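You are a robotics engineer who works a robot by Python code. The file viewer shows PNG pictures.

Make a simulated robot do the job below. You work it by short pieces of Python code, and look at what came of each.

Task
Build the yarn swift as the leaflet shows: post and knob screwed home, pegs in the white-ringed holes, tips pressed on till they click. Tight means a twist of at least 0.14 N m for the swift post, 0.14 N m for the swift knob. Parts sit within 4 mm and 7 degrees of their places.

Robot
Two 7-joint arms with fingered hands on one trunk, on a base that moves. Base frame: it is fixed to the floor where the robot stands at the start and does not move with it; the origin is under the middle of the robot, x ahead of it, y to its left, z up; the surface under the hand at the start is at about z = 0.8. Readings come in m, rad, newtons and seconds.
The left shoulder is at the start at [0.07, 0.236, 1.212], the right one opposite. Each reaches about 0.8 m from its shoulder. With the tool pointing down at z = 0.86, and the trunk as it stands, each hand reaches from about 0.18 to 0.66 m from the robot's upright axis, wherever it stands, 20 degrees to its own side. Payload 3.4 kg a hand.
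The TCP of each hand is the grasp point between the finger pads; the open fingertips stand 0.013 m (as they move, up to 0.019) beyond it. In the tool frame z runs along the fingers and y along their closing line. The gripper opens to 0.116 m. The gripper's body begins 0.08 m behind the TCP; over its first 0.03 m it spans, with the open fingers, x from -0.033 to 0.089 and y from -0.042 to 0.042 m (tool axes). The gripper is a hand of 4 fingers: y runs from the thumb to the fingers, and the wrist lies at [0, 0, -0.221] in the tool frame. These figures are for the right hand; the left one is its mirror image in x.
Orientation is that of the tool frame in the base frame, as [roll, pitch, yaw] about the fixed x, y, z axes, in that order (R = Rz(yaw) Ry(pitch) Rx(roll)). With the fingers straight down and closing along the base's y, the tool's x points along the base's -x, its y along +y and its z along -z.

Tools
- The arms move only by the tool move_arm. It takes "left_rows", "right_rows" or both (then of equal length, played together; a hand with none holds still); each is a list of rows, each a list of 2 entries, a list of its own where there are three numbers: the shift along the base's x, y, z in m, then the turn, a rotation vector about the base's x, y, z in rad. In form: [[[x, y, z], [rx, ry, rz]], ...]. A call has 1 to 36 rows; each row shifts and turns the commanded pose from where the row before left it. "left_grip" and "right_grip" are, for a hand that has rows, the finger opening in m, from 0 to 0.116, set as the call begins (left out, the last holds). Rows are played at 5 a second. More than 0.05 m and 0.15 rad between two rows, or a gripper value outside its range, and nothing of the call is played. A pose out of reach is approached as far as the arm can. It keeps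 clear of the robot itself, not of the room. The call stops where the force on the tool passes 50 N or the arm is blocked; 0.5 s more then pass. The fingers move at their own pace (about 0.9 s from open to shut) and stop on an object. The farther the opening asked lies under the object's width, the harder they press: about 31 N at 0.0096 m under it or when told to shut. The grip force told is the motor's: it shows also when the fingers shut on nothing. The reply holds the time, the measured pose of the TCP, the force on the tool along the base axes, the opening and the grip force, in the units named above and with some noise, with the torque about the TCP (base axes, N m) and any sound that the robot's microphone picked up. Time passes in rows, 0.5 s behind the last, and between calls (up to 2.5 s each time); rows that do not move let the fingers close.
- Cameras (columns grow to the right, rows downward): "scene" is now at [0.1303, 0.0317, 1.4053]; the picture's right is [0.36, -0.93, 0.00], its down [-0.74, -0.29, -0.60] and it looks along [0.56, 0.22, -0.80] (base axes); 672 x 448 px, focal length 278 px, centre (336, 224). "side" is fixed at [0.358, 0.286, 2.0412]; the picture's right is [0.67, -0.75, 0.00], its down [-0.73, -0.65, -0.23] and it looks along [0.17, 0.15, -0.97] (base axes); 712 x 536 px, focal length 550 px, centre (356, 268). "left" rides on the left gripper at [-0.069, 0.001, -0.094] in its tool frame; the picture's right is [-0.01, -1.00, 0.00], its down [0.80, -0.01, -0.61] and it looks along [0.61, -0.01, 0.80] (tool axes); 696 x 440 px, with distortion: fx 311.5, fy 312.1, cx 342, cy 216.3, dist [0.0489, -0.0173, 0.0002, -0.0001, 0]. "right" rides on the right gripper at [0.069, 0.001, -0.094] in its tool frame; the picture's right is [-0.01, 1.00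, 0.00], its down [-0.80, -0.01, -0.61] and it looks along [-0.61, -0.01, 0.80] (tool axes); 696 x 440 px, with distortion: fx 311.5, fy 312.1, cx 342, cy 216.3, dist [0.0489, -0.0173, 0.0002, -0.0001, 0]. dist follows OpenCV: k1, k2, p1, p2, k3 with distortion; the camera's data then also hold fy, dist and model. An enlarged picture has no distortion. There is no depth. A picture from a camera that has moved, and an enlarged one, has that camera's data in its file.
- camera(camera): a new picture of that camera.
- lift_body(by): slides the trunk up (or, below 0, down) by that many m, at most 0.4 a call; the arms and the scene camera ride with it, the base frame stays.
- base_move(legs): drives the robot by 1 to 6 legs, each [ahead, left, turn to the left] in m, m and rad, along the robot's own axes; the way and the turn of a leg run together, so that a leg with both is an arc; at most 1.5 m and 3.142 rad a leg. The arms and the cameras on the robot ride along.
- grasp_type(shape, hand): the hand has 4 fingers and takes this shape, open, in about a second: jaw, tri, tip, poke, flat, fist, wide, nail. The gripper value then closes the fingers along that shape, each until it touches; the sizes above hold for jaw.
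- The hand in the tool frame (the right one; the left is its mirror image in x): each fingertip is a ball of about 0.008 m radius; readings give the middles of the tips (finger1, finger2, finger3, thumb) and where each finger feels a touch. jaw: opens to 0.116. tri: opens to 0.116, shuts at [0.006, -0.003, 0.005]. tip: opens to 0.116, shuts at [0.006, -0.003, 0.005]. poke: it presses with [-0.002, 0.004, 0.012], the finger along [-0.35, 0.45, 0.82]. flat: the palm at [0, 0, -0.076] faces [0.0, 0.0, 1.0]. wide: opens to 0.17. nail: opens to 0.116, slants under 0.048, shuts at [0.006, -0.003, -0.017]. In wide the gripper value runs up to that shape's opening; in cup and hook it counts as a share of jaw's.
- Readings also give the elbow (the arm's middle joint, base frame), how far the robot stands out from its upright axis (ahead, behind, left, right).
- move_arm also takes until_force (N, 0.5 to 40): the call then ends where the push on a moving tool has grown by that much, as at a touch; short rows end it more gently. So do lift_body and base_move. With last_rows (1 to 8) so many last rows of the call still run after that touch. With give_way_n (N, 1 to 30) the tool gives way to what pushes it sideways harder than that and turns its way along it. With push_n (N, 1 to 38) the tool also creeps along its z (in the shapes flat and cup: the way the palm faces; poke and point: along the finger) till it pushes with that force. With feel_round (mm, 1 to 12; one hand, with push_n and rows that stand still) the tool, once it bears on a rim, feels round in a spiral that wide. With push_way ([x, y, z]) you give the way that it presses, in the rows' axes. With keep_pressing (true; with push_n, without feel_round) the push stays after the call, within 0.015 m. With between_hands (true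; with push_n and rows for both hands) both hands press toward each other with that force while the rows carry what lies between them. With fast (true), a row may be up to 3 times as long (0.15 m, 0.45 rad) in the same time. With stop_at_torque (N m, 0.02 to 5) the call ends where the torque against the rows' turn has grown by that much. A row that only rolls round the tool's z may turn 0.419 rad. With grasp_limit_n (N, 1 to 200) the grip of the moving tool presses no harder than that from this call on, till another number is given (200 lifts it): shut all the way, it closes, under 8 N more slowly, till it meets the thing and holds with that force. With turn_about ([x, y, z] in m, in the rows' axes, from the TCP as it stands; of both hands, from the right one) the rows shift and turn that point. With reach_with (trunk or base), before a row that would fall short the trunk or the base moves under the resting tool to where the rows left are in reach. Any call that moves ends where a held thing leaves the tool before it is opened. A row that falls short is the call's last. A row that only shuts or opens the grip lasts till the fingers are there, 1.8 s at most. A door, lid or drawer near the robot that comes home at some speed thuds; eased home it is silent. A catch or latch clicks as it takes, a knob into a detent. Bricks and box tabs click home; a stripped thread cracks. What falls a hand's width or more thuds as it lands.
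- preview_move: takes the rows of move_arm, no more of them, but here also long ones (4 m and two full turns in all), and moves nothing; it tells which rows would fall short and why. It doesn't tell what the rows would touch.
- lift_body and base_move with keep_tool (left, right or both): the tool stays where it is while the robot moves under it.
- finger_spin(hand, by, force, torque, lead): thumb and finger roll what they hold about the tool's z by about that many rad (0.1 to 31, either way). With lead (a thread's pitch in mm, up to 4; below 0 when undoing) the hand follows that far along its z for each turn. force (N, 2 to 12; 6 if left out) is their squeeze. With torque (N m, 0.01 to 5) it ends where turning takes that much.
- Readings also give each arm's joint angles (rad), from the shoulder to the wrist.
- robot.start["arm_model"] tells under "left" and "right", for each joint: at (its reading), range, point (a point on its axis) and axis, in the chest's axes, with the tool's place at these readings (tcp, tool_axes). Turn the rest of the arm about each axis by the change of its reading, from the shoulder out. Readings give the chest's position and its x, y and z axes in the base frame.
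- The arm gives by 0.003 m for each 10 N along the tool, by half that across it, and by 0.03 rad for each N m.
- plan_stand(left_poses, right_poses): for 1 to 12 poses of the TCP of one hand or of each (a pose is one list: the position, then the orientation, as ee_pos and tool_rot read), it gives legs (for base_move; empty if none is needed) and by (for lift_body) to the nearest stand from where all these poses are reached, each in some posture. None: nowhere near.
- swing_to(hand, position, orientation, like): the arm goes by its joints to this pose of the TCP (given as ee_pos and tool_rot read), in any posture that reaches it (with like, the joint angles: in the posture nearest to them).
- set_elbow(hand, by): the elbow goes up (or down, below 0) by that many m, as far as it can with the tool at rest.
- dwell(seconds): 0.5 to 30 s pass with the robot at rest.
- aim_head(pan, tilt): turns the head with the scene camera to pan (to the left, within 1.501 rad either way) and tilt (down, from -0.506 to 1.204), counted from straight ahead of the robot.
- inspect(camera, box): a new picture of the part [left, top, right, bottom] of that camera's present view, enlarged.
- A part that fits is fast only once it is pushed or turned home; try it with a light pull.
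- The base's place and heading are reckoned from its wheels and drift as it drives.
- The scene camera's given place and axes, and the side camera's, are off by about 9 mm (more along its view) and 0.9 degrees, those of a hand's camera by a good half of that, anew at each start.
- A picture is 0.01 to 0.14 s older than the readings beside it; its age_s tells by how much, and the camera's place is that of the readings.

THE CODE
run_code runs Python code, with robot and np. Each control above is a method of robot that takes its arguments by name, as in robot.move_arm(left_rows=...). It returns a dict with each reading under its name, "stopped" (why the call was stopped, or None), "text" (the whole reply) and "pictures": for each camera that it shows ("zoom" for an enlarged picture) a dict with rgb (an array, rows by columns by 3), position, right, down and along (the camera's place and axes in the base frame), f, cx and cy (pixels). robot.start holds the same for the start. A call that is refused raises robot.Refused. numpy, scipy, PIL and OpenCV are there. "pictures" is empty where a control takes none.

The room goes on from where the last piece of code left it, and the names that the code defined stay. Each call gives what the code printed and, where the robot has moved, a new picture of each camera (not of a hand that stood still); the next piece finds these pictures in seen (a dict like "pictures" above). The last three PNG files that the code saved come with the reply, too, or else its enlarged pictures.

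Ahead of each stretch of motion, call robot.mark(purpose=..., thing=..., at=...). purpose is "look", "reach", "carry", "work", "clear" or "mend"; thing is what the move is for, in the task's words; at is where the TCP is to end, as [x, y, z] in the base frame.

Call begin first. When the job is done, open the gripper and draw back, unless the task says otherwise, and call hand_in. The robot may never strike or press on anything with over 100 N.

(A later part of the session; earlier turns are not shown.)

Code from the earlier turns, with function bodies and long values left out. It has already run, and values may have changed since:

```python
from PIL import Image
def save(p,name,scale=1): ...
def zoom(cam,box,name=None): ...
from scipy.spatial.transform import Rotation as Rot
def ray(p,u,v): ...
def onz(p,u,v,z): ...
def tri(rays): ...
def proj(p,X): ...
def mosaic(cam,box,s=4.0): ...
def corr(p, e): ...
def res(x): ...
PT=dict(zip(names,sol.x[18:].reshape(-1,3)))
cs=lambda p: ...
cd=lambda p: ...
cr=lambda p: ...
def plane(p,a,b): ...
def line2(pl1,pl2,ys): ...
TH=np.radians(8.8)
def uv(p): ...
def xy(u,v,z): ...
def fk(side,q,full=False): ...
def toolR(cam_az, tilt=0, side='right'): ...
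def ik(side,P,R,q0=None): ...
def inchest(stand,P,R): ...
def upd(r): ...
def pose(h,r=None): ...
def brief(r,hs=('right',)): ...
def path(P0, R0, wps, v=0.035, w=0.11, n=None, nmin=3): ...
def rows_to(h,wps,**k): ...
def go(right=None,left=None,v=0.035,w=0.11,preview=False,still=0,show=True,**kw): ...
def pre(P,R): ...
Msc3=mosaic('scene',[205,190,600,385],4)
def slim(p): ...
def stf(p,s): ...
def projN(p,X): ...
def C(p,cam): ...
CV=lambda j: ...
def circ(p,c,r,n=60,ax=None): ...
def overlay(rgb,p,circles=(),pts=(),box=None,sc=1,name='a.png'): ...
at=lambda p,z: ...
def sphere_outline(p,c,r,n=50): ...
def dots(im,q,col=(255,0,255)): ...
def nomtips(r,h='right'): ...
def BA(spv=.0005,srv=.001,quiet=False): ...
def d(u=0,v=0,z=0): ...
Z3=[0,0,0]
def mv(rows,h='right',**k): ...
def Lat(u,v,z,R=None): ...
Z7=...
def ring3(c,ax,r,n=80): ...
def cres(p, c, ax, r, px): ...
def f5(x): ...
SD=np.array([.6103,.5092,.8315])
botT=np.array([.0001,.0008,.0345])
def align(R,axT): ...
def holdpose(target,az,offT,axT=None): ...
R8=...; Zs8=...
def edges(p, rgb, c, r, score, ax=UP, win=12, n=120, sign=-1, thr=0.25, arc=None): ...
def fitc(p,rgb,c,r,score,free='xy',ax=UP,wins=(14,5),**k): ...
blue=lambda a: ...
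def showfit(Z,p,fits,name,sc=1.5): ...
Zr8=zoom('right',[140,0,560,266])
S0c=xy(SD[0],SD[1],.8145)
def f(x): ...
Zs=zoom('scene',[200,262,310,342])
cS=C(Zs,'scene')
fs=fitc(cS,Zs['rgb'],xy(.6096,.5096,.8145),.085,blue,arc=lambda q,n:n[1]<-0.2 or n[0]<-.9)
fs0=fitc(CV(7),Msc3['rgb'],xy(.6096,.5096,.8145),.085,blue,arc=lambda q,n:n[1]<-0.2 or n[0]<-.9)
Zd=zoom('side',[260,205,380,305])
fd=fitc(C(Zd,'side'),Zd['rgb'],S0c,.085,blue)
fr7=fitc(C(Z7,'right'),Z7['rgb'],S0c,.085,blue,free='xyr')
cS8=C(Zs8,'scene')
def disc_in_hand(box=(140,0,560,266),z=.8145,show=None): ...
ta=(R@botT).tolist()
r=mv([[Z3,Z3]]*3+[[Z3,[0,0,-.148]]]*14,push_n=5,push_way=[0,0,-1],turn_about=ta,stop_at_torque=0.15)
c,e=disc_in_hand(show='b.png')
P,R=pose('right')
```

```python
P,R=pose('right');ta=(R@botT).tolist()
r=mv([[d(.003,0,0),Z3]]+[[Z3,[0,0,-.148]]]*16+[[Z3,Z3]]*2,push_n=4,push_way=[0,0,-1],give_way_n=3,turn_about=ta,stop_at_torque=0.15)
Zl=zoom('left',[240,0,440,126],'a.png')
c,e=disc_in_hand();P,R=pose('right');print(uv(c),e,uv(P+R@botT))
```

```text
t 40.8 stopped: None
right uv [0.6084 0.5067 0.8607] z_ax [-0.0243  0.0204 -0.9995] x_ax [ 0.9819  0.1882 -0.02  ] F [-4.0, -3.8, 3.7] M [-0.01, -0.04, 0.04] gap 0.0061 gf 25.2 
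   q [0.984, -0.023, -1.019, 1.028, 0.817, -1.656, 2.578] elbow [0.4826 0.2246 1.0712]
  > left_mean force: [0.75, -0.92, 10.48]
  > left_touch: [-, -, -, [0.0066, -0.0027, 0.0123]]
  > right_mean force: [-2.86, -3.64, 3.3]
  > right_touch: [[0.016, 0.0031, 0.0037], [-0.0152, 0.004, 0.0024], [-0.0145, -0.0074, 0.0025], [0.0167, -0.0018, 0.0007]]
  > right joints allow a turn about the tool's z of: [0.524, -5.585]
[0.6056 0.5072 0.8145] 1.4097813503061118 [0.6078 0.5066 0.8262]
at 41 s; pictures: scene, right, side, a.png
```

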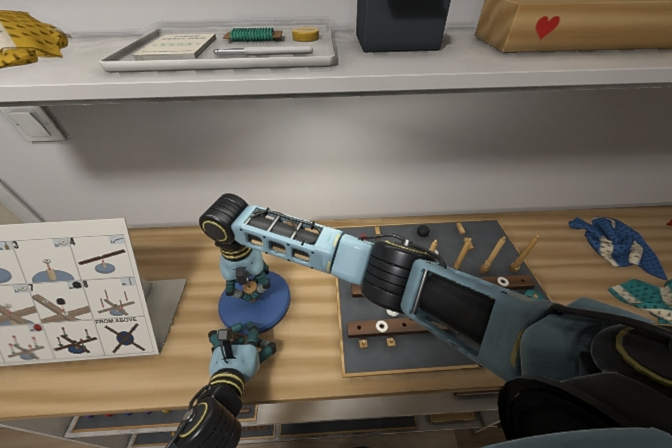

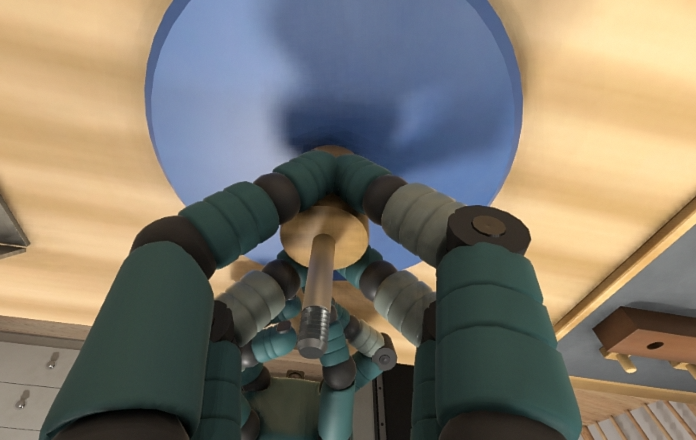

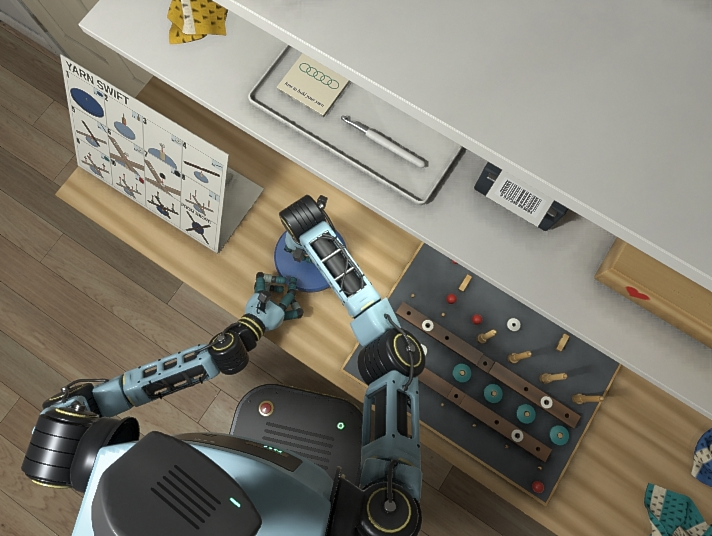

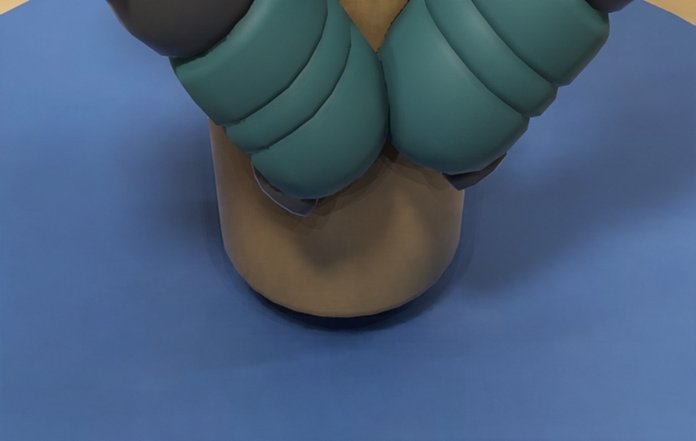

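```python
def disc3(Z,show=None,z=.8145):
    c=C(Z,'right');f=fitc(c,Z['rgb'],xy(.608,.509,z),.0853,blue,free='xyz',wins=(25,8,4),n=240,arc=lambda q,n:q[1]<300 and abs(n[0])>.5)
    if show:showfit(Z,c,[f],show)
    return f
Z=zoom('right',[120,0,560,278]);f=disc3(Z,'a.png');P,R=pose('right');print(uv(f[0]),f[3],'disc in tool',R.T@(f[0]-P))
f8=disc3(Zr8);P8,R8m=pose('right',R8);print(uv(f8[0]),f8[3],'disc in tool',R8m.T@(f8[0]-P8))
Zs=zoom('scene',[225,270,285,310],'b.png')
```

```text
[0.606  0.5074 0.8136] 0.21785552531247 disc in tool [-0.0013  0.0001  0.0471]
[0.607  0.5097 0.8146] 0.17433824907712514 disc in tool [-0.0021  0.0056  0.0563]
at 41 s; pictures: a.png, b.png
```

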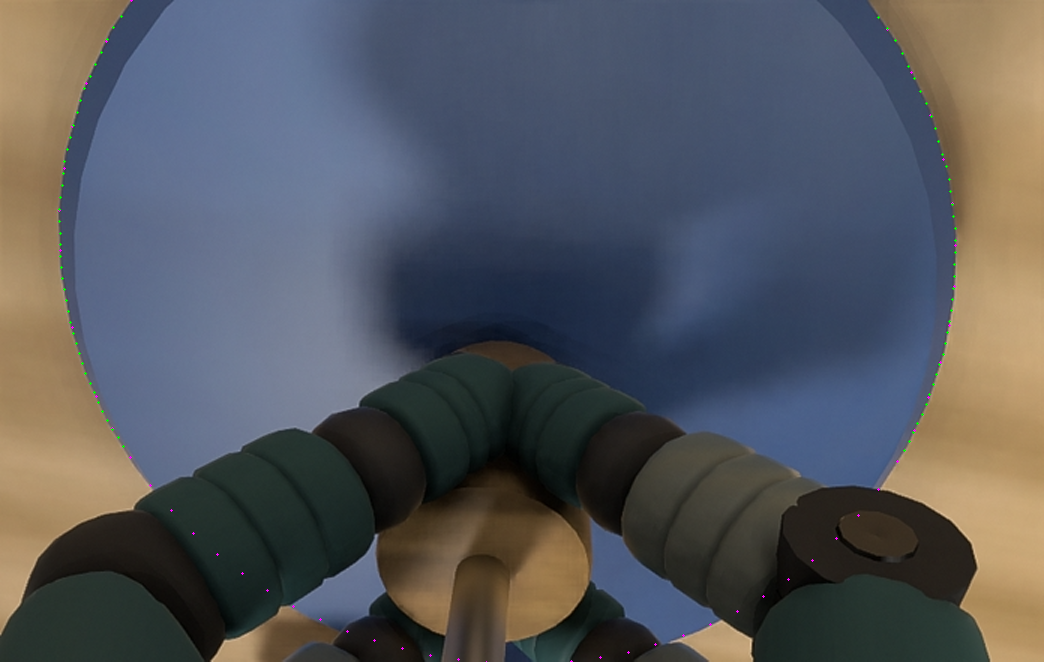

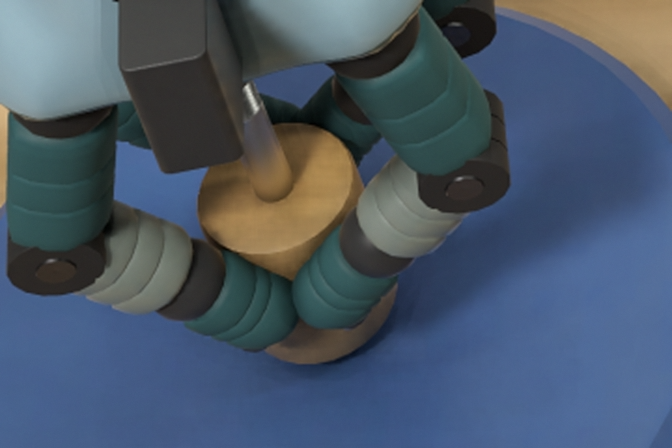

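```python
CEN=np.array([.6082,.5085])
def wind(z,ang=5.4,gap=.026,cen=None):
    cen=CEN if cen is None else cen
    P,R=pose('right');az=np.degrees(np.arctan2(R[1,0],R[0,0])-TH)
    w=Rot.from_matrix(toolR(az)@R.T).as_rotvec();n=int(np.ceil(ang/.415))
    rows=[[Z3,Z3],[(xy(*cen,z)-P).tolist(),w.tolist()]]+[[Z3,[0,0,ang/n]]]*n
    return mv(rows,right_grip=gap)
def stroke(ang=5.4,tq=.2,lim=12,push=4,give=3):
    n=int(np.ceil(ang/.415));k=dict(give_way_n=give) if give else {}
    return mv([[Z3,Z3]]*3+[[Z3,[0,0,-ang/n]]]*n,right_grip=0.0,grasp_limit_n=lim,push_n=push,push_way=[0,0,-1],stop_at_torque=tq,**k)
r=wind(.860,5.3)
Zl=zoom('left',[240,0,440,126],'a.png');Zr=zoom('right',[190,100,490,400],'b.png')
```

```text
t 46.4 stopped: None
right uv [0.6083 0.5112 0.8593] z_ax [-0.0009  0.0033 -1.    ] x_ax [ 0.6963 -0.7178 -0.003 ] F [0.1, 0.5, -0.2] M [-0.01, 0.01, 0.0] gap 0.0256 gf 0.0 
   q [1.264, 0.044, -1.529, 1.019, 1.295, -1.431, -2.569] elbow [0.5125 0.223  1.1279]
  > left_touch: [-, -, -, [0.0058, -0.002, 0.0116]]
  > right joints allow a turn about the tool's z of: [5.76, -0.349]
at 46 s; pictures: scene, right, side, a.png, b.png
```

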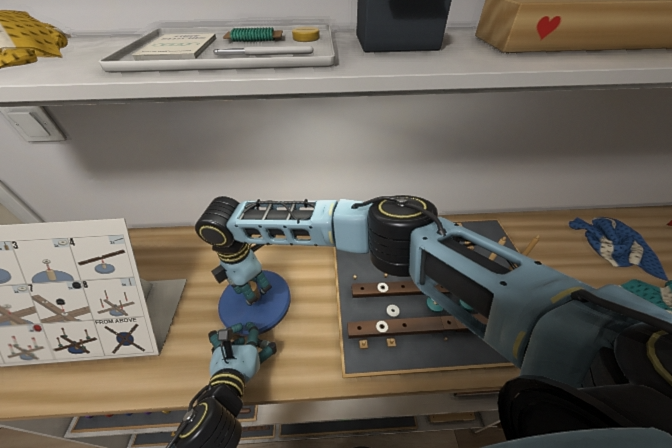

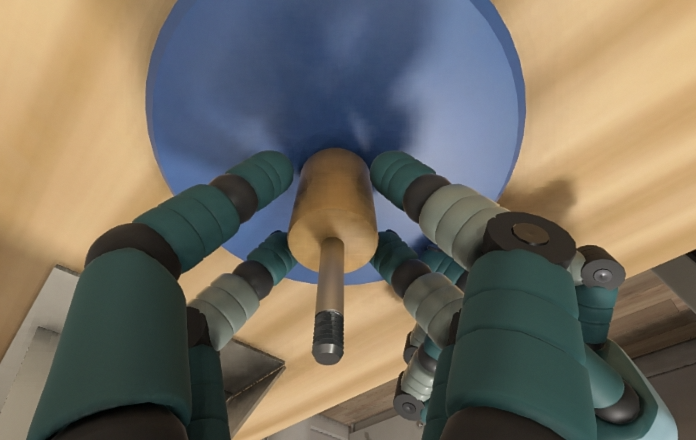

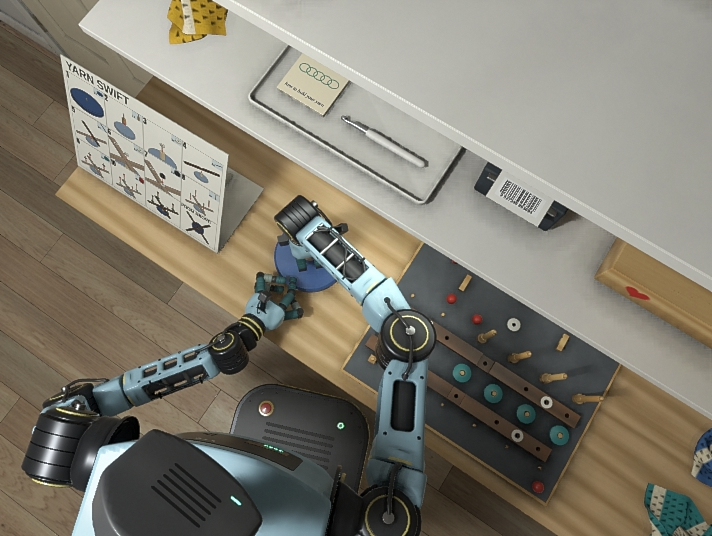

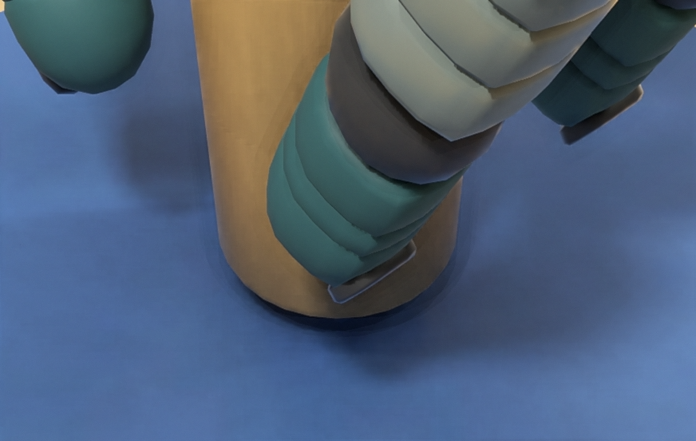

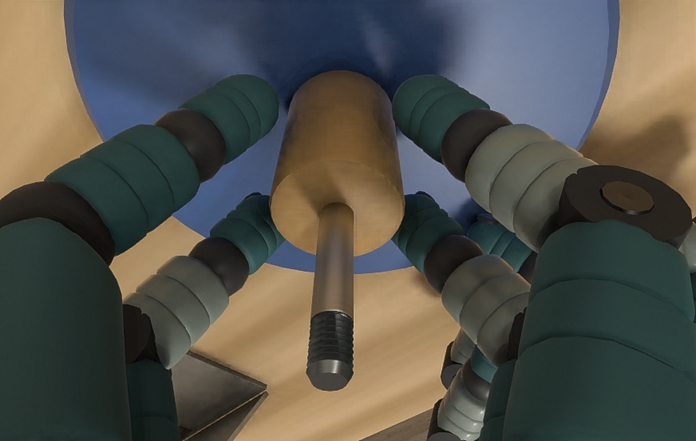

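```python
def postgap():
    Z=zoom('right',[120,0,560,278]);f=disc3(Z);P,R=pose('right');print('disc',uv(f[0]),round(f[3],2),'in tool',R.T@(f[0]-P))
    return f
postgap()
r=stroke(5.4)
postgap()
Zl=zoom('left',[240,0,440,126],'a.png');Zr=zoom('right',[190,100,490,400],'b.png')
```

```text
disc [0.6072 0.5101 0.8159] 0.19 in tool [0.0002 0.0015 0.0434]
t 51.9 stopped: None
right uv [0.6085 0.5107 0.8557] z_ax [-0.0038  0.0093 -0.9999] x_ax [ 0.996   0.0893 -0.003 ] F [-0.2, 1.3, 2.8] M [0.0, -0.02, 0.03] gap 0.0063 gf 11.4 
   q [0.876, -0.115, -0.822, 1.016, 0.553, -1.721, 2.595] elbow [0.4601 0.2411 1.0544]
  > left_touch: [-, -, -, [0.0059, -0.0019, 0.0126]]
  > right_touch: [[0.0139, 0.0074, 0.0052], [-0.014, 0.0071, 0.0035], [-0.0145, -0.005, 0.0051], [0.0149, -0.0048, 0.0032]]
  > right joints allow a turn about the tool's z of: [0.524, -5.76]
disc [0.6064 0.5088 0.8157] 0.2 in tool [-0.0021  0.0021  0.04  ]
at 52 s; pictures: scene, right, side, a.png, b.png
```

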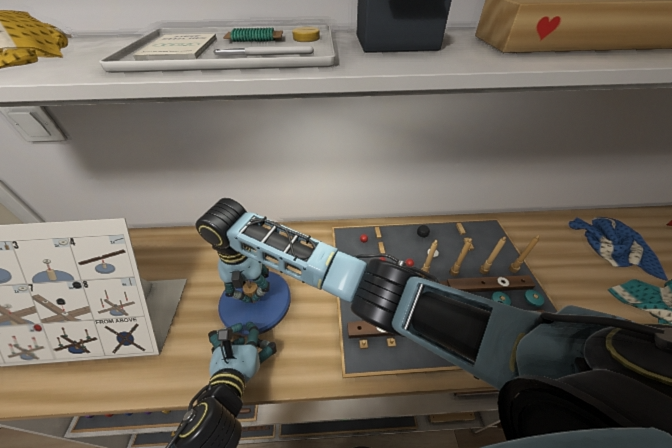

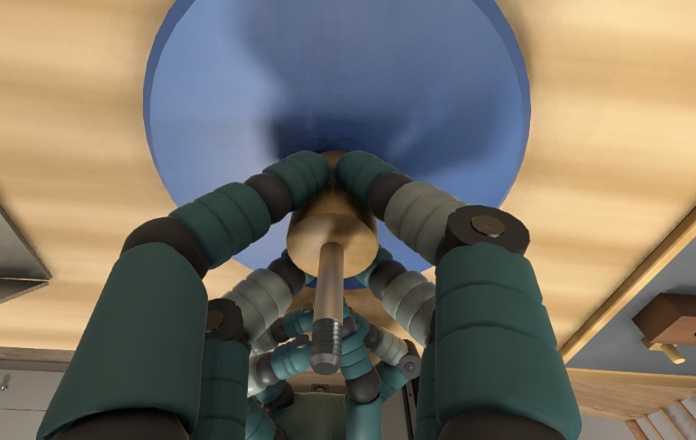

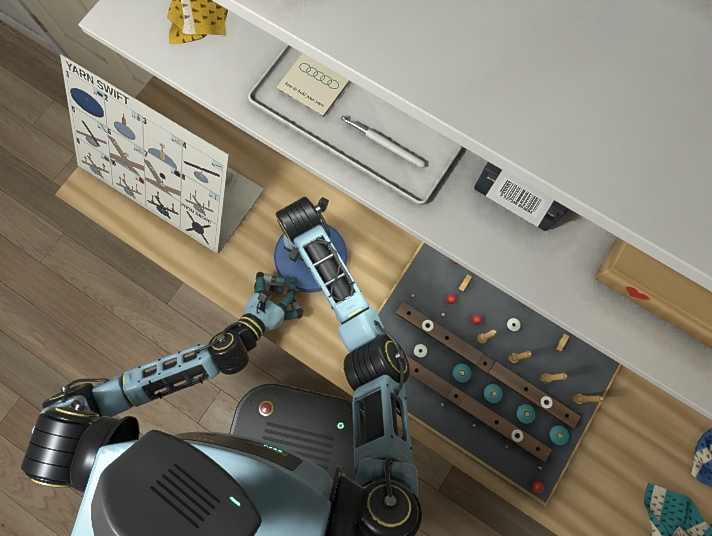

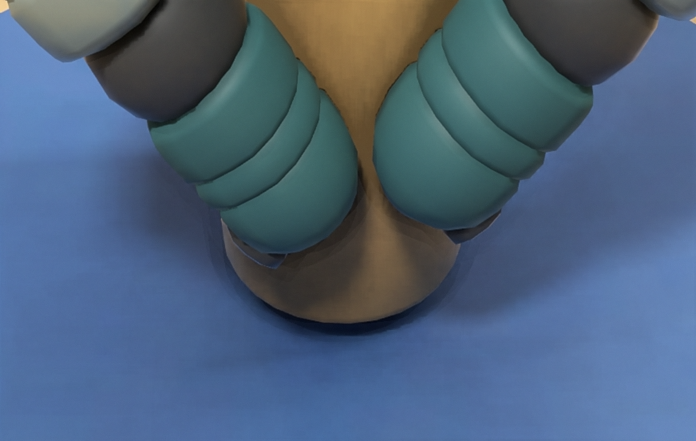

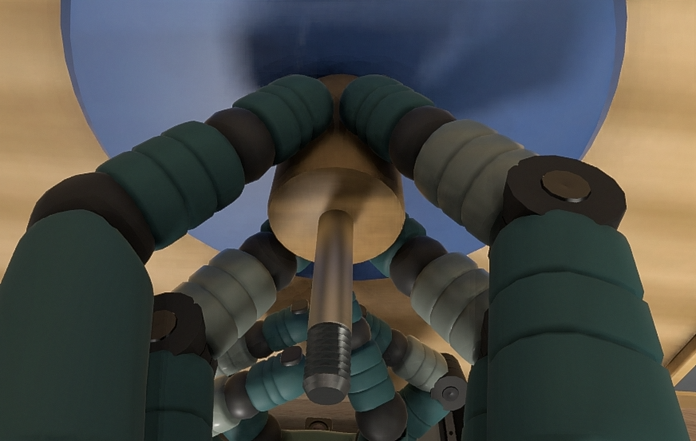

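```python
def left_edge():
    Z=zoom('left',[240,0,440,126]);return Z
for i in range(3):
    wind(.857,5.4,cen=(.608,.5085))
    r=stroke(5.4)
    Z=left_edge();save(Z,'abc'[i]+'.png')
    if r['stopped'] or abs(r['right_moment'][2])>0.09: break
```

```text
t 56.5 stopped: None
right uv [0.6082 0.5069 0.855 ] z_ax [-0.0048 -0.0103 -0.9999] x_ax [ 0.6984 -0.7157  0.004 ] F [-0.2, 0.3, 0.5] M [-0.03, -0.01, 0.03] gap 0.0252 gf 0.0 
   q [1.211, 0.038, -1.45, 1.014, 1.211, -1.478, -2.588] elbow [0.5079 0.2238 1.1178]
  > left_touch: [-, -, -, [0.006, -0.0025, 0.0118]]
  > right joints allow a turn about the tool's z of: [5.934, -0.349]
t 62.7 stopped: None
right uv [0.6101 0.5072 0.852 ] z_ax [ 0.0025 -0.0054 -1.    ] x_ax [0.9959 0.0903 0.002 ] F [1.3, -2.6, 2.6] M [-0.04, 0.04, 0.03] gap 0.0043 gf 12.1 
   q [0.813, -0.192, -0.679, 0.997, 0.361, -1.751, 2.515] elbow [0.444  0.2518 1.0465]
  > left_touch: [-, -, -, [0.0063, -0.0023, 0.0116]]
  > right_touch: [[0.0147, 0.0045, 0.0029], [-0.0138, 0.0087, 0.0033], [-0.0136, -0.0093, 0.0041], [0.0173, -0.0021, 0.0032]]
  > right joints allow a turn about the tool's z of: [0.524, -5.76]
t 67.3 stopped: None
right uv [0.6056 0.5104 0.8544] z_ax [-0.0047 -0.0018 -1.    ] x_ax [ 0.697  -0.7171 -0.002 ] F [0.3, 0.8, -0.4] M [0.0, -0.01, 0.03] gap 0.0255 gf 0.0 
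   q [1.154, 0.024, -1.353, 1.014, 1.114, -1.517, -2.604] elbow [0.5032 0.2235 1.1052]
  > left_touch: [-, -, -, [0.0059, -0.0016, 0.0118]]
  > right joints allow a turn about the tool's z of: [5.934, -0.349]
t 73.4 stopped: None
right uv [0.6065 0.5076 0.8505] z_ax [-0.0009 -0.0017 -1.    ] x_ax [ 0.9964  0.0853 -0.001 ] F [-4.2, -2.8, 3.7] M [0.0, 0.06, 0.0] gap 0.01 gf 12.2 
   q [0.752, -0.264, -0.532, 1.005, 0.188, -1.775, 2.438] elbow [0.4261 0.265  1.0395]
  > left_touch: [-, -, -, [0.006, -0.0021, 0.0137]]
  > right_touch: [[0.0146, 0.0077, 0.0035], -, [-0.0152, -0.0029, 0.0033], [0.0147, -0.0094, 0.0031]]
  > right joints allow a turn about the tool's z of: [0.175, -5.76]
t 77.9 stopped: None
right uv [0.6117 0.5095 0.8557] z_ax [-0.0026 -0.0025 -1.    ] x_ax [ 0.6984 -0.7157 -0.    ] F [0.0, -0.1, 0.1] M [-0.02, -0.02, -0.01] gap 0.0259 gf 0.1 
   q [1.136, 0.021, -1.314, 1.005, 1.077, -1.534, -2.623] elbow [0.5005 0.2259 1.1024]
  > left_touch: [-, -, -, [0.0061, -0.0018, 0.0126]]
  > right joints allow a turn about the tool's z of: [5.934, -0.349]
t 83.4 stopped: stopped in row 17 (right hand): the torque grew by the amount asked; the commanded pose is now the measured one
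right uv [0.6077 0.5121 0.8508] z_ax [-0.0022  0.0028 -1.    ] x_ax [0.7823 0.6229 0.    ] F [-2.6, 3.6, -1.3] M [0.11, -0.08, -0.2] gap 0.0028 gf 12.1 
   q [0.771, -0.243, -0.574, 1.002, 0.244, -1.768, 1.88] elbow [0.4333 0.2622 1.0417]
  > left_touch: [-, -, -, [0.0066, -0.0004, 0.0117]]
  > right_touch: [[0.0142, 0.0043, 0.0038], [-0.0146, 0.0102, 0.0044], [-0.0133, -0.0053, 0.0027], -]
  > right joints allow a turn about the tool's z of: [0.524, -5.061]
  > stopped in row 17 (right hand): the torque grew by the amount asked; the commanded pose is now the measured one
at 83 s; pictures: scene, right, side, a.png, b.png, c.png
```

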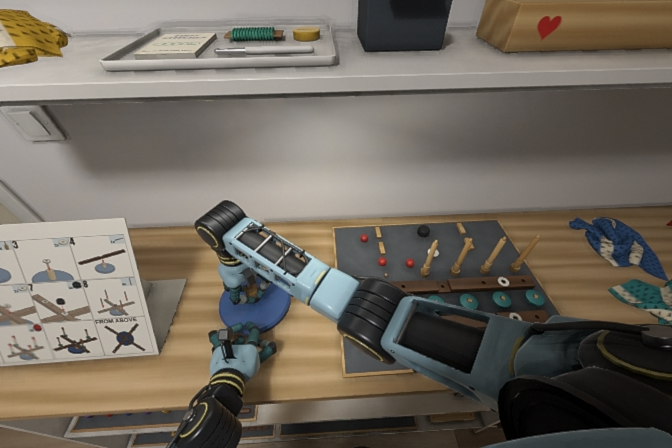

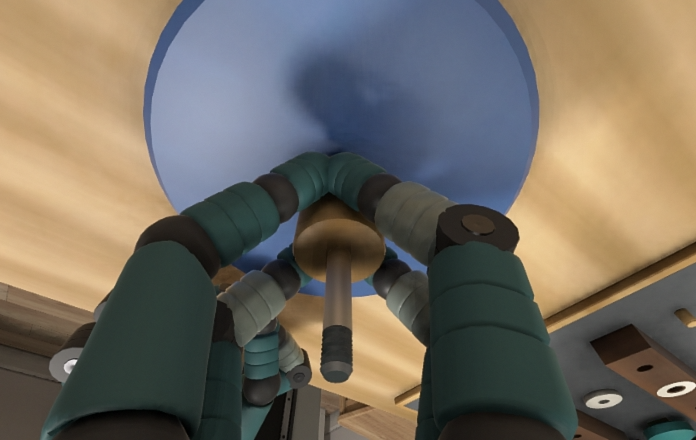

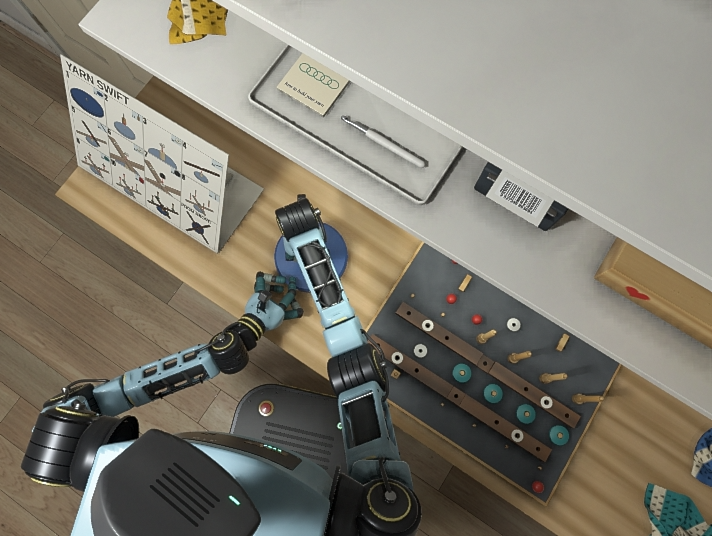

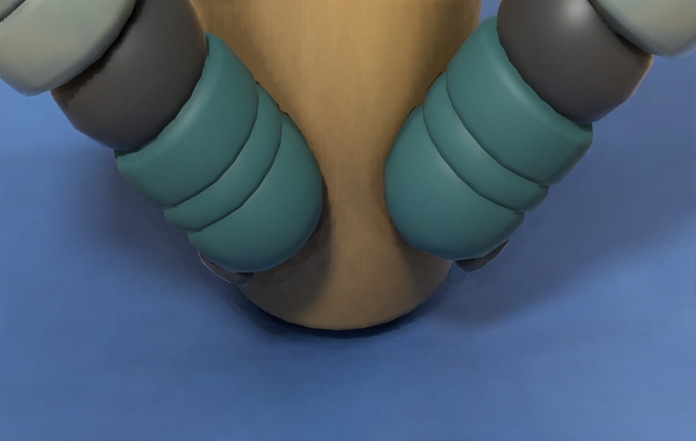

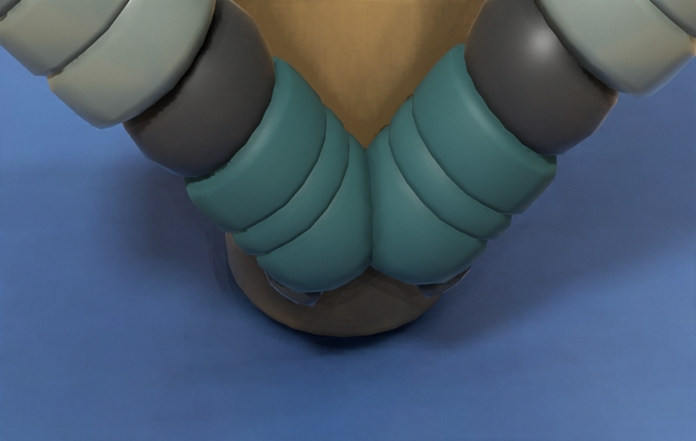

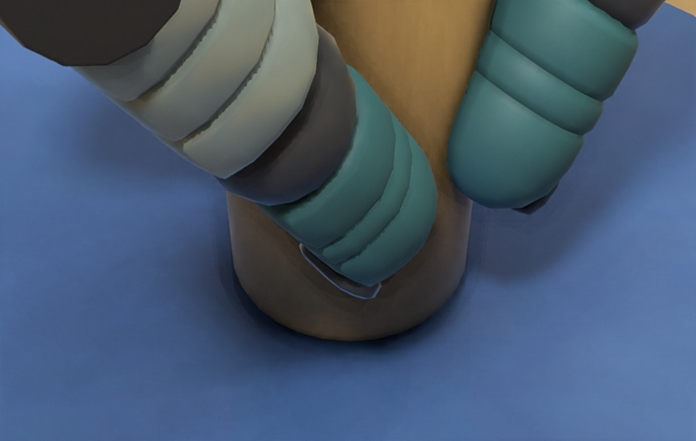

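```python
def azim(h='right'):
    P,R=pose(h);return np.degrees(np.arctan2(R[1,0],R[0,0])-TH)
print(azim())
for i in range(8):
    r=upd(robot.move_arm(right_rows=[[Z3,[0,0,-.015]]]*2,stop_at_torque=0.35))
    print(round(azim(),2),r['right_moment'],r['right_wrist_force'],r['right_finger_gap'],r['stopped'],r['left_moment'])
    if r['right_moment'][2]>0.21 or r['stopped']: break
brief(r)
```

```text
38.526313877806004
40.93 [0.04, -0.06, -0.12] [-3.4, 0.4, 0.8] 0.0033 None [0.02, -0.08, 0.01]
39.39 [-0.01, -0.04, 0.01] [-3.7, 1.2, -0.5] 0.0033 None [-0.01, -0.09, -0.01]
38.07 [0.03, -0.02, 0.12] [-1.9, 2.1, -0.1] 0.003 None [0.0, -0.1, 0.01]
36.29 [0.03, -0.03, 0.16] [-1.9, 3.3, -0.2] 0.0033 None [-0.02, -0.11, 0.05]
34.69 [-0.04, -0.03, 0.22] [-0.2, 4.8, -0.6] 0.0033 None [0.01, -0.1, 0.0]
t 88.9 stopped: None
right uv [0.6079 0.5124 0.8506] z_ax [-0.0062  0.0037 -1.    ] x_ax [ 0.8223  0.5691 -0.003 ] F [-0.2, 4.8, -0.6] M [-0.04, -0.03, 0.22] gap 0.0033 gf 12.1 
   q [0.791, -0.215, -0.623, 1.004, 0.311, -1.761, 1.976] elbow [0.4381 0.2602 1.0423]
  > left_touch: [-, -, -, [0.0058, -0.0034, 0.0116]]
  > right_touch: [[0.0151, 0.0043, 0.0029], [-0.015, 0.0105, 0.0046], [-0.0136, -0.0046, 0.0033], -]
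  > right joints allow a turn about the tool's z of: [0.698, -5.236]
at 89 s; pictures: scene, right, side
```

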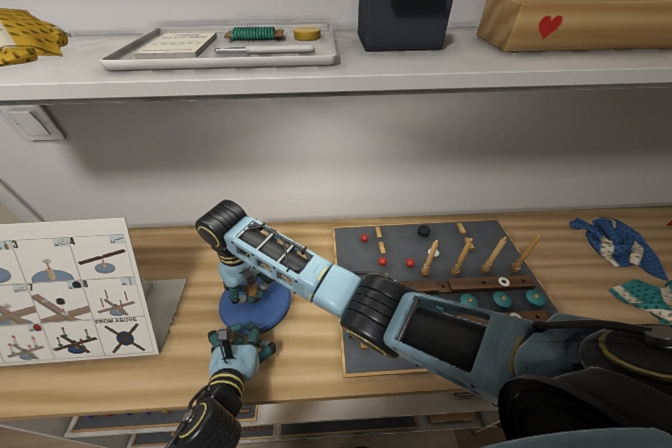

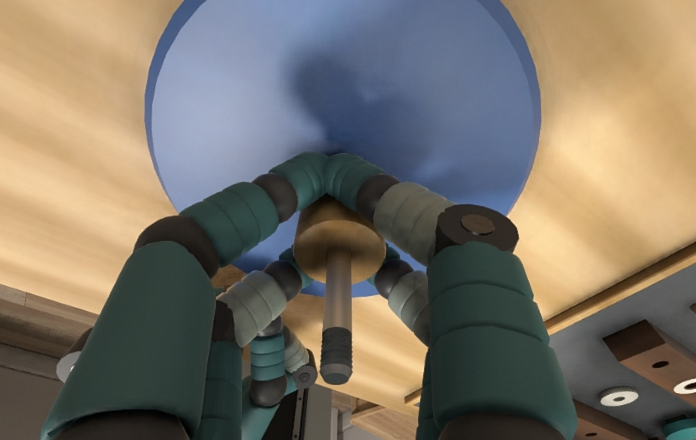

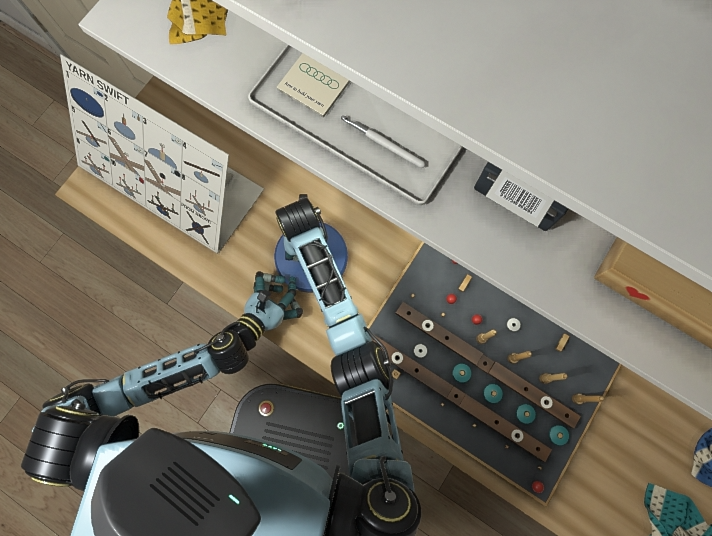

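```python
robot.mark(purpose="clear",thing="swift post",at=xy(.608,.51,.94).round(3).tolist())
r=upd(robot.grasp_type(shape='nail',hand='right'));brief(r);print(r['right_fingertips'])
Z9=zoom('right',[190,100,490,400],'a.png');f9=postgap();R9=r
Zl=zoom('left',[240,0,440,126],'b.png')
w2=uv(PT['W2']);AZ=176
def pairpose(p,az,tilt=0,off=(.019,0,0)):
    R=toolR(az,tilt);return (xy(*p)-R@np.array(off),R)
WR=[(xy(.609,.51,.925),toolR(45)),(xy(.66,.33,.95),toolR(115)),pairpose((w2[0],w2[1],.905),AZ)]
RL2=toolR(0,88,'left')
WL=[Lat(.52,.509,.853,toolR(0,68,'left')),(xy(.455,.509,.877),RL2)]
r=go(right=WR,left=WL,w=0.14,preview=True)
```

```text
t 89.8 stopped: None
right uv [0.608  0.5103 0.8512] z_ax [-0.0053  0.0044 -1.    ] x_ax [ 0.8296  0.5584 -0.002 ] F [-1.1, 0.2, 0.4] M [-0.01, 0.0, 0.01] gap 0.1152 gf 0.0 
   q [0.794, -0.216, -0.62, 0.998, 0.309, -1.761, 1.983] elbow [0.4388 0.2587 1.043 ]
  > left_touch: [-, -, -, [0.0054, -0.0002, 0.0117]]
[[0.0188, 0.0582, 0.0068], [-0.0189, 0.06, 0.007], [-0.0189, -0.0625, 0.0061], [0.0194, -0.0628, 0.0058]]
disc [0.6078 0.5073 0.8152] 0.22 in tool [-0.0018  0.0026  0.036 ]
22 every row is in reach
left fingertips at the last pose, as now bent (base frame): [[0.349, 0.583, 0.892], [0.348, 0.582, 0.854], [0.352, 0.557, 0.854], [0.376, 0.576, 0.872]]
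right fingertips at the last pose, as now bent (base frame): [[0.704, 0.206, 0.898], [0.742, 0.211, 0.898], [0.753, 0.089, 0.899], [0.715, 0.085, 0.899]]
at 90 s; pictures: scene, right, side, a.png, b.png
```

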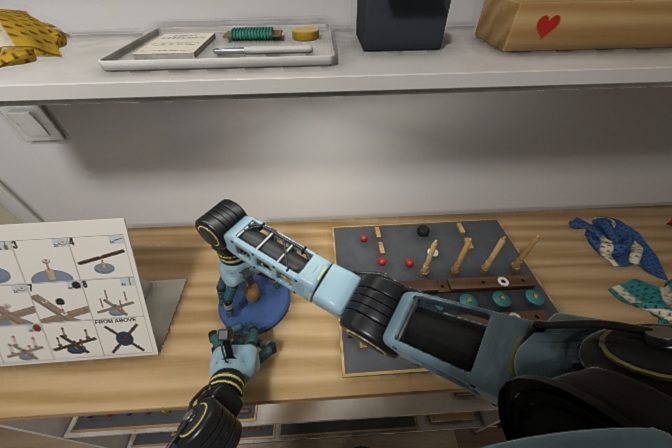

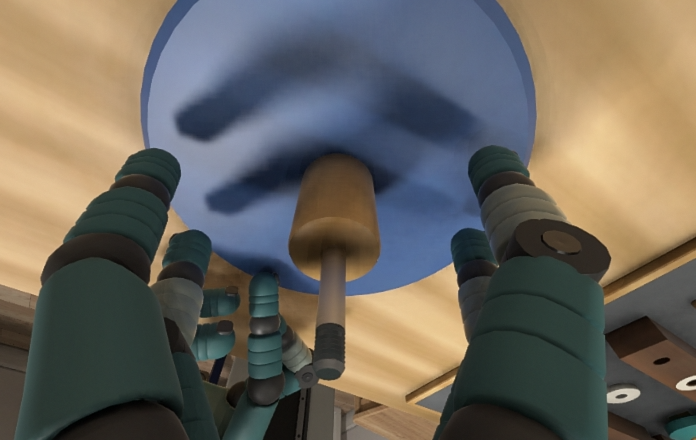

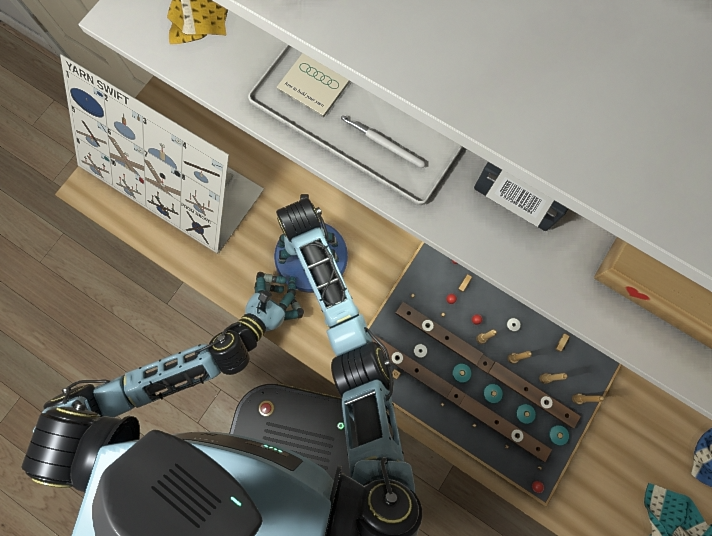

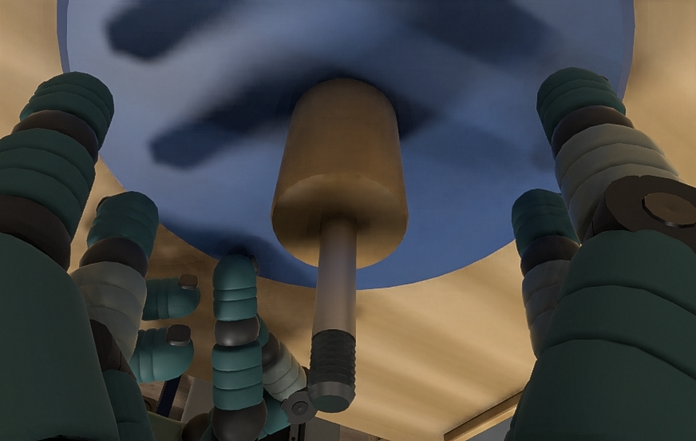

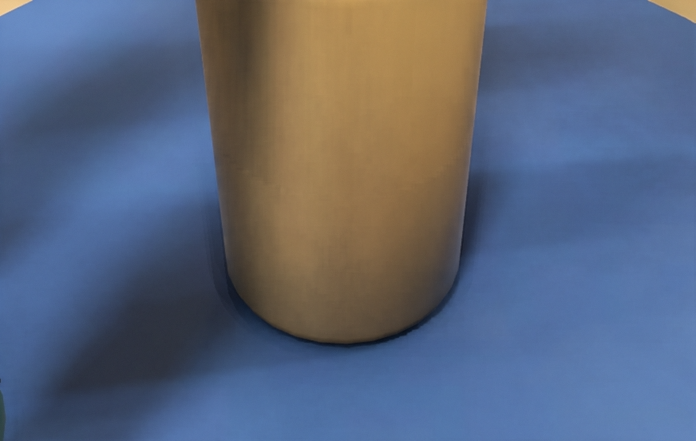

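```python
def handpts(g,side='right',nail=False):
    p=[];k=.049+.125*g+(.006 if nail else 0)
    for sx in(1,-1):
        for sy in(1,-1):
            t=np.array([.019*sx,sy*(g/2+.008),.005]);kn=np.array([.019*sx,sy*k,-.034]);b=np.array([.019*sx,sy*.03,-.078])
            p+=[(*t,.008,'tip')]+[(*(t+(kn-t)*a),.0095,'finger') for a in(.35,.7)]+[(*kn,.012,'knuckle')]+[(*(kn+(b-kn)*a),.011,'finger') for a in(.35,.7)]
    for x in(-.023,0,.023):
        for y in(-.032,-.016,0,.016,.032):
            for z in(-.088,-.1,-.115):p.append((x,y,z,.011,'body'))
    for z in(-.14,-.16,-.18):p.append((0,0,z,.034,'wrist'))
    p.append((0,0,-.221,.046,'housing'))
    for x in(.04,.055):p.append((x,0,-.108,.011,'cam'))
    p+=[(.075,0,-.10,.019,'cam'),(.06,0,-.12,.008,'cam')]
    for x in(-.04,-.05):
        for z in(-.105,-.12,-.13):p.append((x,0,z,.014,'box'))
    A=np.array([q[:4] for q in p]);
    if side=='left':A[:,0]*=-1
    return A,[q[4] for q in p]
def sd_cyl(X,c,r,z0,z1):
    a=np.hypot(X[:,0]-c[0],X[:,1]-c[1])-r;b=np.maximum(z0-X[:,2],X[:,2]-z1)
    return np.minimum(np.maximum(a,b),0)+np.hypot(np.maximum(a,0),np.maximum(b,0))
def sd_box(X,c,h,ang=0):
    q=(X-c)@Rot.from_euler('z',np.radians(ang)).as_matrix();q=np.abs(q)-h
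    return np.linalg.norm(np.maximum(q,0),axis=1)+np.minimum(q.max(1),0)
OBS={}
for n in('P1','P2','P3','P4'):
    c=uv(PT[n]);OBS[n]=('c',c,.0075,.8,.94);OBS['cup'+n]=('c',c,.011,.8,.823)
for n in('G1','G2','G3','G4'):OBS[n]=('c',uv(PT[n]),.0205,.8,.82);OBS['pin'+n]=('c',uv(PT[n]),.005,.8,.827)
for n in('T1','T2','T3','T4'):OBS[n]=('c',uv(PT[n]),.011,.8,.829)
for n in('q1','q2'):OBS[n]=('c',uv(PT[n]),.008,.8,.827)
for n in('t1','t2','s1','s2','s3','s4'):OBS[n]=('c',uv(PT[n]),.004,.8,.817)
OBS['knob']=('c',uv(PT['knob']),.018,.8,.832)
OBS['A']=('b',np.array([.6134,.049,.8155]),np.array([.014,.22,.0095]),-.85)
OBS['B']=('b',np.array([.5182,.068,.8155]),np.array([.014,.22,.0095]),-.25)
for i,(u_,v_) in enumerate([(.746,.1735),(.804,.1735),(.747,-.075),(.804,-.075)]):OBS['bar%d'%i]=('b',np.array([u_,v_,.811]),np.array([.021,.006,.006]),0)
OBS['tray']=('b',np.array([.637,.052,.7]),np.array([.21,.26,.106]),0)
OBS['bench']=('b',np.array([.66,.2,.7]),np.array([.26,1,.1]),0)
OBS['wall']=('b',np.array([1.0,.2,1]),np.array([.1,2,1]),0)
OBS['shelf']=('b',np.array([.83,.2,1.33]),np.array([.2,2,.052]),0)
OBS['lamp']=('b',np.array([.87,.2,1.3]),np.array([.2,2,.042]),0)
for i,a in enumerate(np.linspace(0,1,14)):OBS['leaf%d'%i]=('b',np.array([.5+.15*a+.02,.696+.2,.805+.265*a]),np.array([.03,.2,.012]),0)
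OBS['disc']=('c',(.609,.509),.086,.8,.819);OBS['post']=('c',(.609,.509),.0155,.8,.864);OBS['pin']=('c',(.609,.509),.004,.8,.904)
def clear(wps,g,h='right',skip=(),extra=None,start=None,nail=False,top=4,**k):
    P,R=start or pose(h);rows=path(P,R,wps,**k);A,nm=handpts(g,h,nail)
    if extra is not None:A=np.r_[A,extra];nm=nm+['held']*len(extra)
    Rz=Rot.from_euler('z',TH).as_matrix();best={}
    for i,(dp,dw) in enumerate(rows):
        for f in range(3):
            P=P+np.array(dp)/3;R=Rot.from_rotvec(np.array(dw)/3).as_matrix()@R
            X=(P+A[:,:3]@R.T)@Rz
            for n,o in OBS.items():
                if n in skip:continue
                dd=(sd_cyl(X,*o[1:]) if o[0]=='c' else sd_box(X,*o[1:]))-A[:,3];j=dd.argmin()
                if n not in best or dd[j]<best[n][0]:best[n]=(dd[j],nm[j],i+1)
    print(len(rows),'rows;',[(n,round(float(b[0])*1000),b[1],b[2]) for n,b in sorted(best.items(),key=lambda t:t[1][0])[:top]])
WR=[(xy(.609,.51,.925),toolR(45)),(xy(.70,.27,.955),toolR(125)),pairpose((w2[0]+.008,.10,.94),165),pairpose((w2[0],w2[1],.885),AZ)]
clear(WR,.06,w=.14,nail=True)
clear([pairpose((w2[0],w2[1],.82),AZ)],.038,start=WR[-1],nail=True,top=7)
```

```text
22 rows; [('post', 17, 'tip', 1), ('disc', 22, 'tip', 1), ('pin', 25, 'tip', 6), ('lamp', 36, 'housing', 13)]
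4 rows; [('tray', 1, 'tip', 4), ('bench', 7, 'tip', 4), ('knob', 12, 'tip', 3), ('P2', 13, 'cam', 3), ('P1', 16, 'cam', 3), ('T3', 28, 'knuckle', 4), ('cupP2', 44, 'finger', 4)]
at 90 s; pictures: none, as the robot has not moved
```

```python
robot.mark(purpose="reach",thing="washer",at=pairpose((w2[0],w2[1],.82),AZ)[0].round(3).tolist())
WR[-1]=pairpose((w2[0],w2[1],.865),AZ)
r=go(right=WR,left=WL,w=0.14,right_grip=0.039);R10=r
print(r['right_fingertips'])
Z10=zoom('right',[190,20,490,260],'a.png');Zl=zoom('left',[250,0,450,200],'b.png');Zs=zoom('scene',[390,180,490,280],'c.png')
```

```text
t 96.7 stopped: None
right uv [0.7436 0.0352 0.8645] z_ax [-0.004  -0.0001 -1.    ] x_ax [-0.9977  0.0669  0.004 ] F [-0.3, 0.4, -0.7] M [0.0, 0.0, -0.03] gap 0.0393 gf 0.1 
   q [0.836, 1.147, -0.948, 1.321, 1.314, -1.442, -1.049] elbow [ 0.4602 -0.0702  1.135 ]
left uv [0.4534 0.5092 0.8718] z_ax [ 0.9989  0.0073 -0.0466] x_ax [-0.0465 -0.0047 -0.9989] F [0.4, 0.2, 1.0] M [0.02, 0.0, 0.01] gap 0.0 gf 0.0 
   q [-0.766, 0.044, -0.314, 2.023, -0.333, 0.25, 1.71] elbow [-0.0539  0.502   0.9959]
  > left joints allow a turn about the tool's z of: [1.396, -2.618]
  > right joints allow a turn about the tool's z of: [4.014, -1.92]
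[[0.0187, 0.026, -0.0157], [-0.0192, 0.0263, -0.0164], [-0.0184, -0.0262, -0.0163], [0.0189, -0.0258, -0.0158]]
at 97 s; pictures: scene, right, left, side, a.png, b.png, c.png
```

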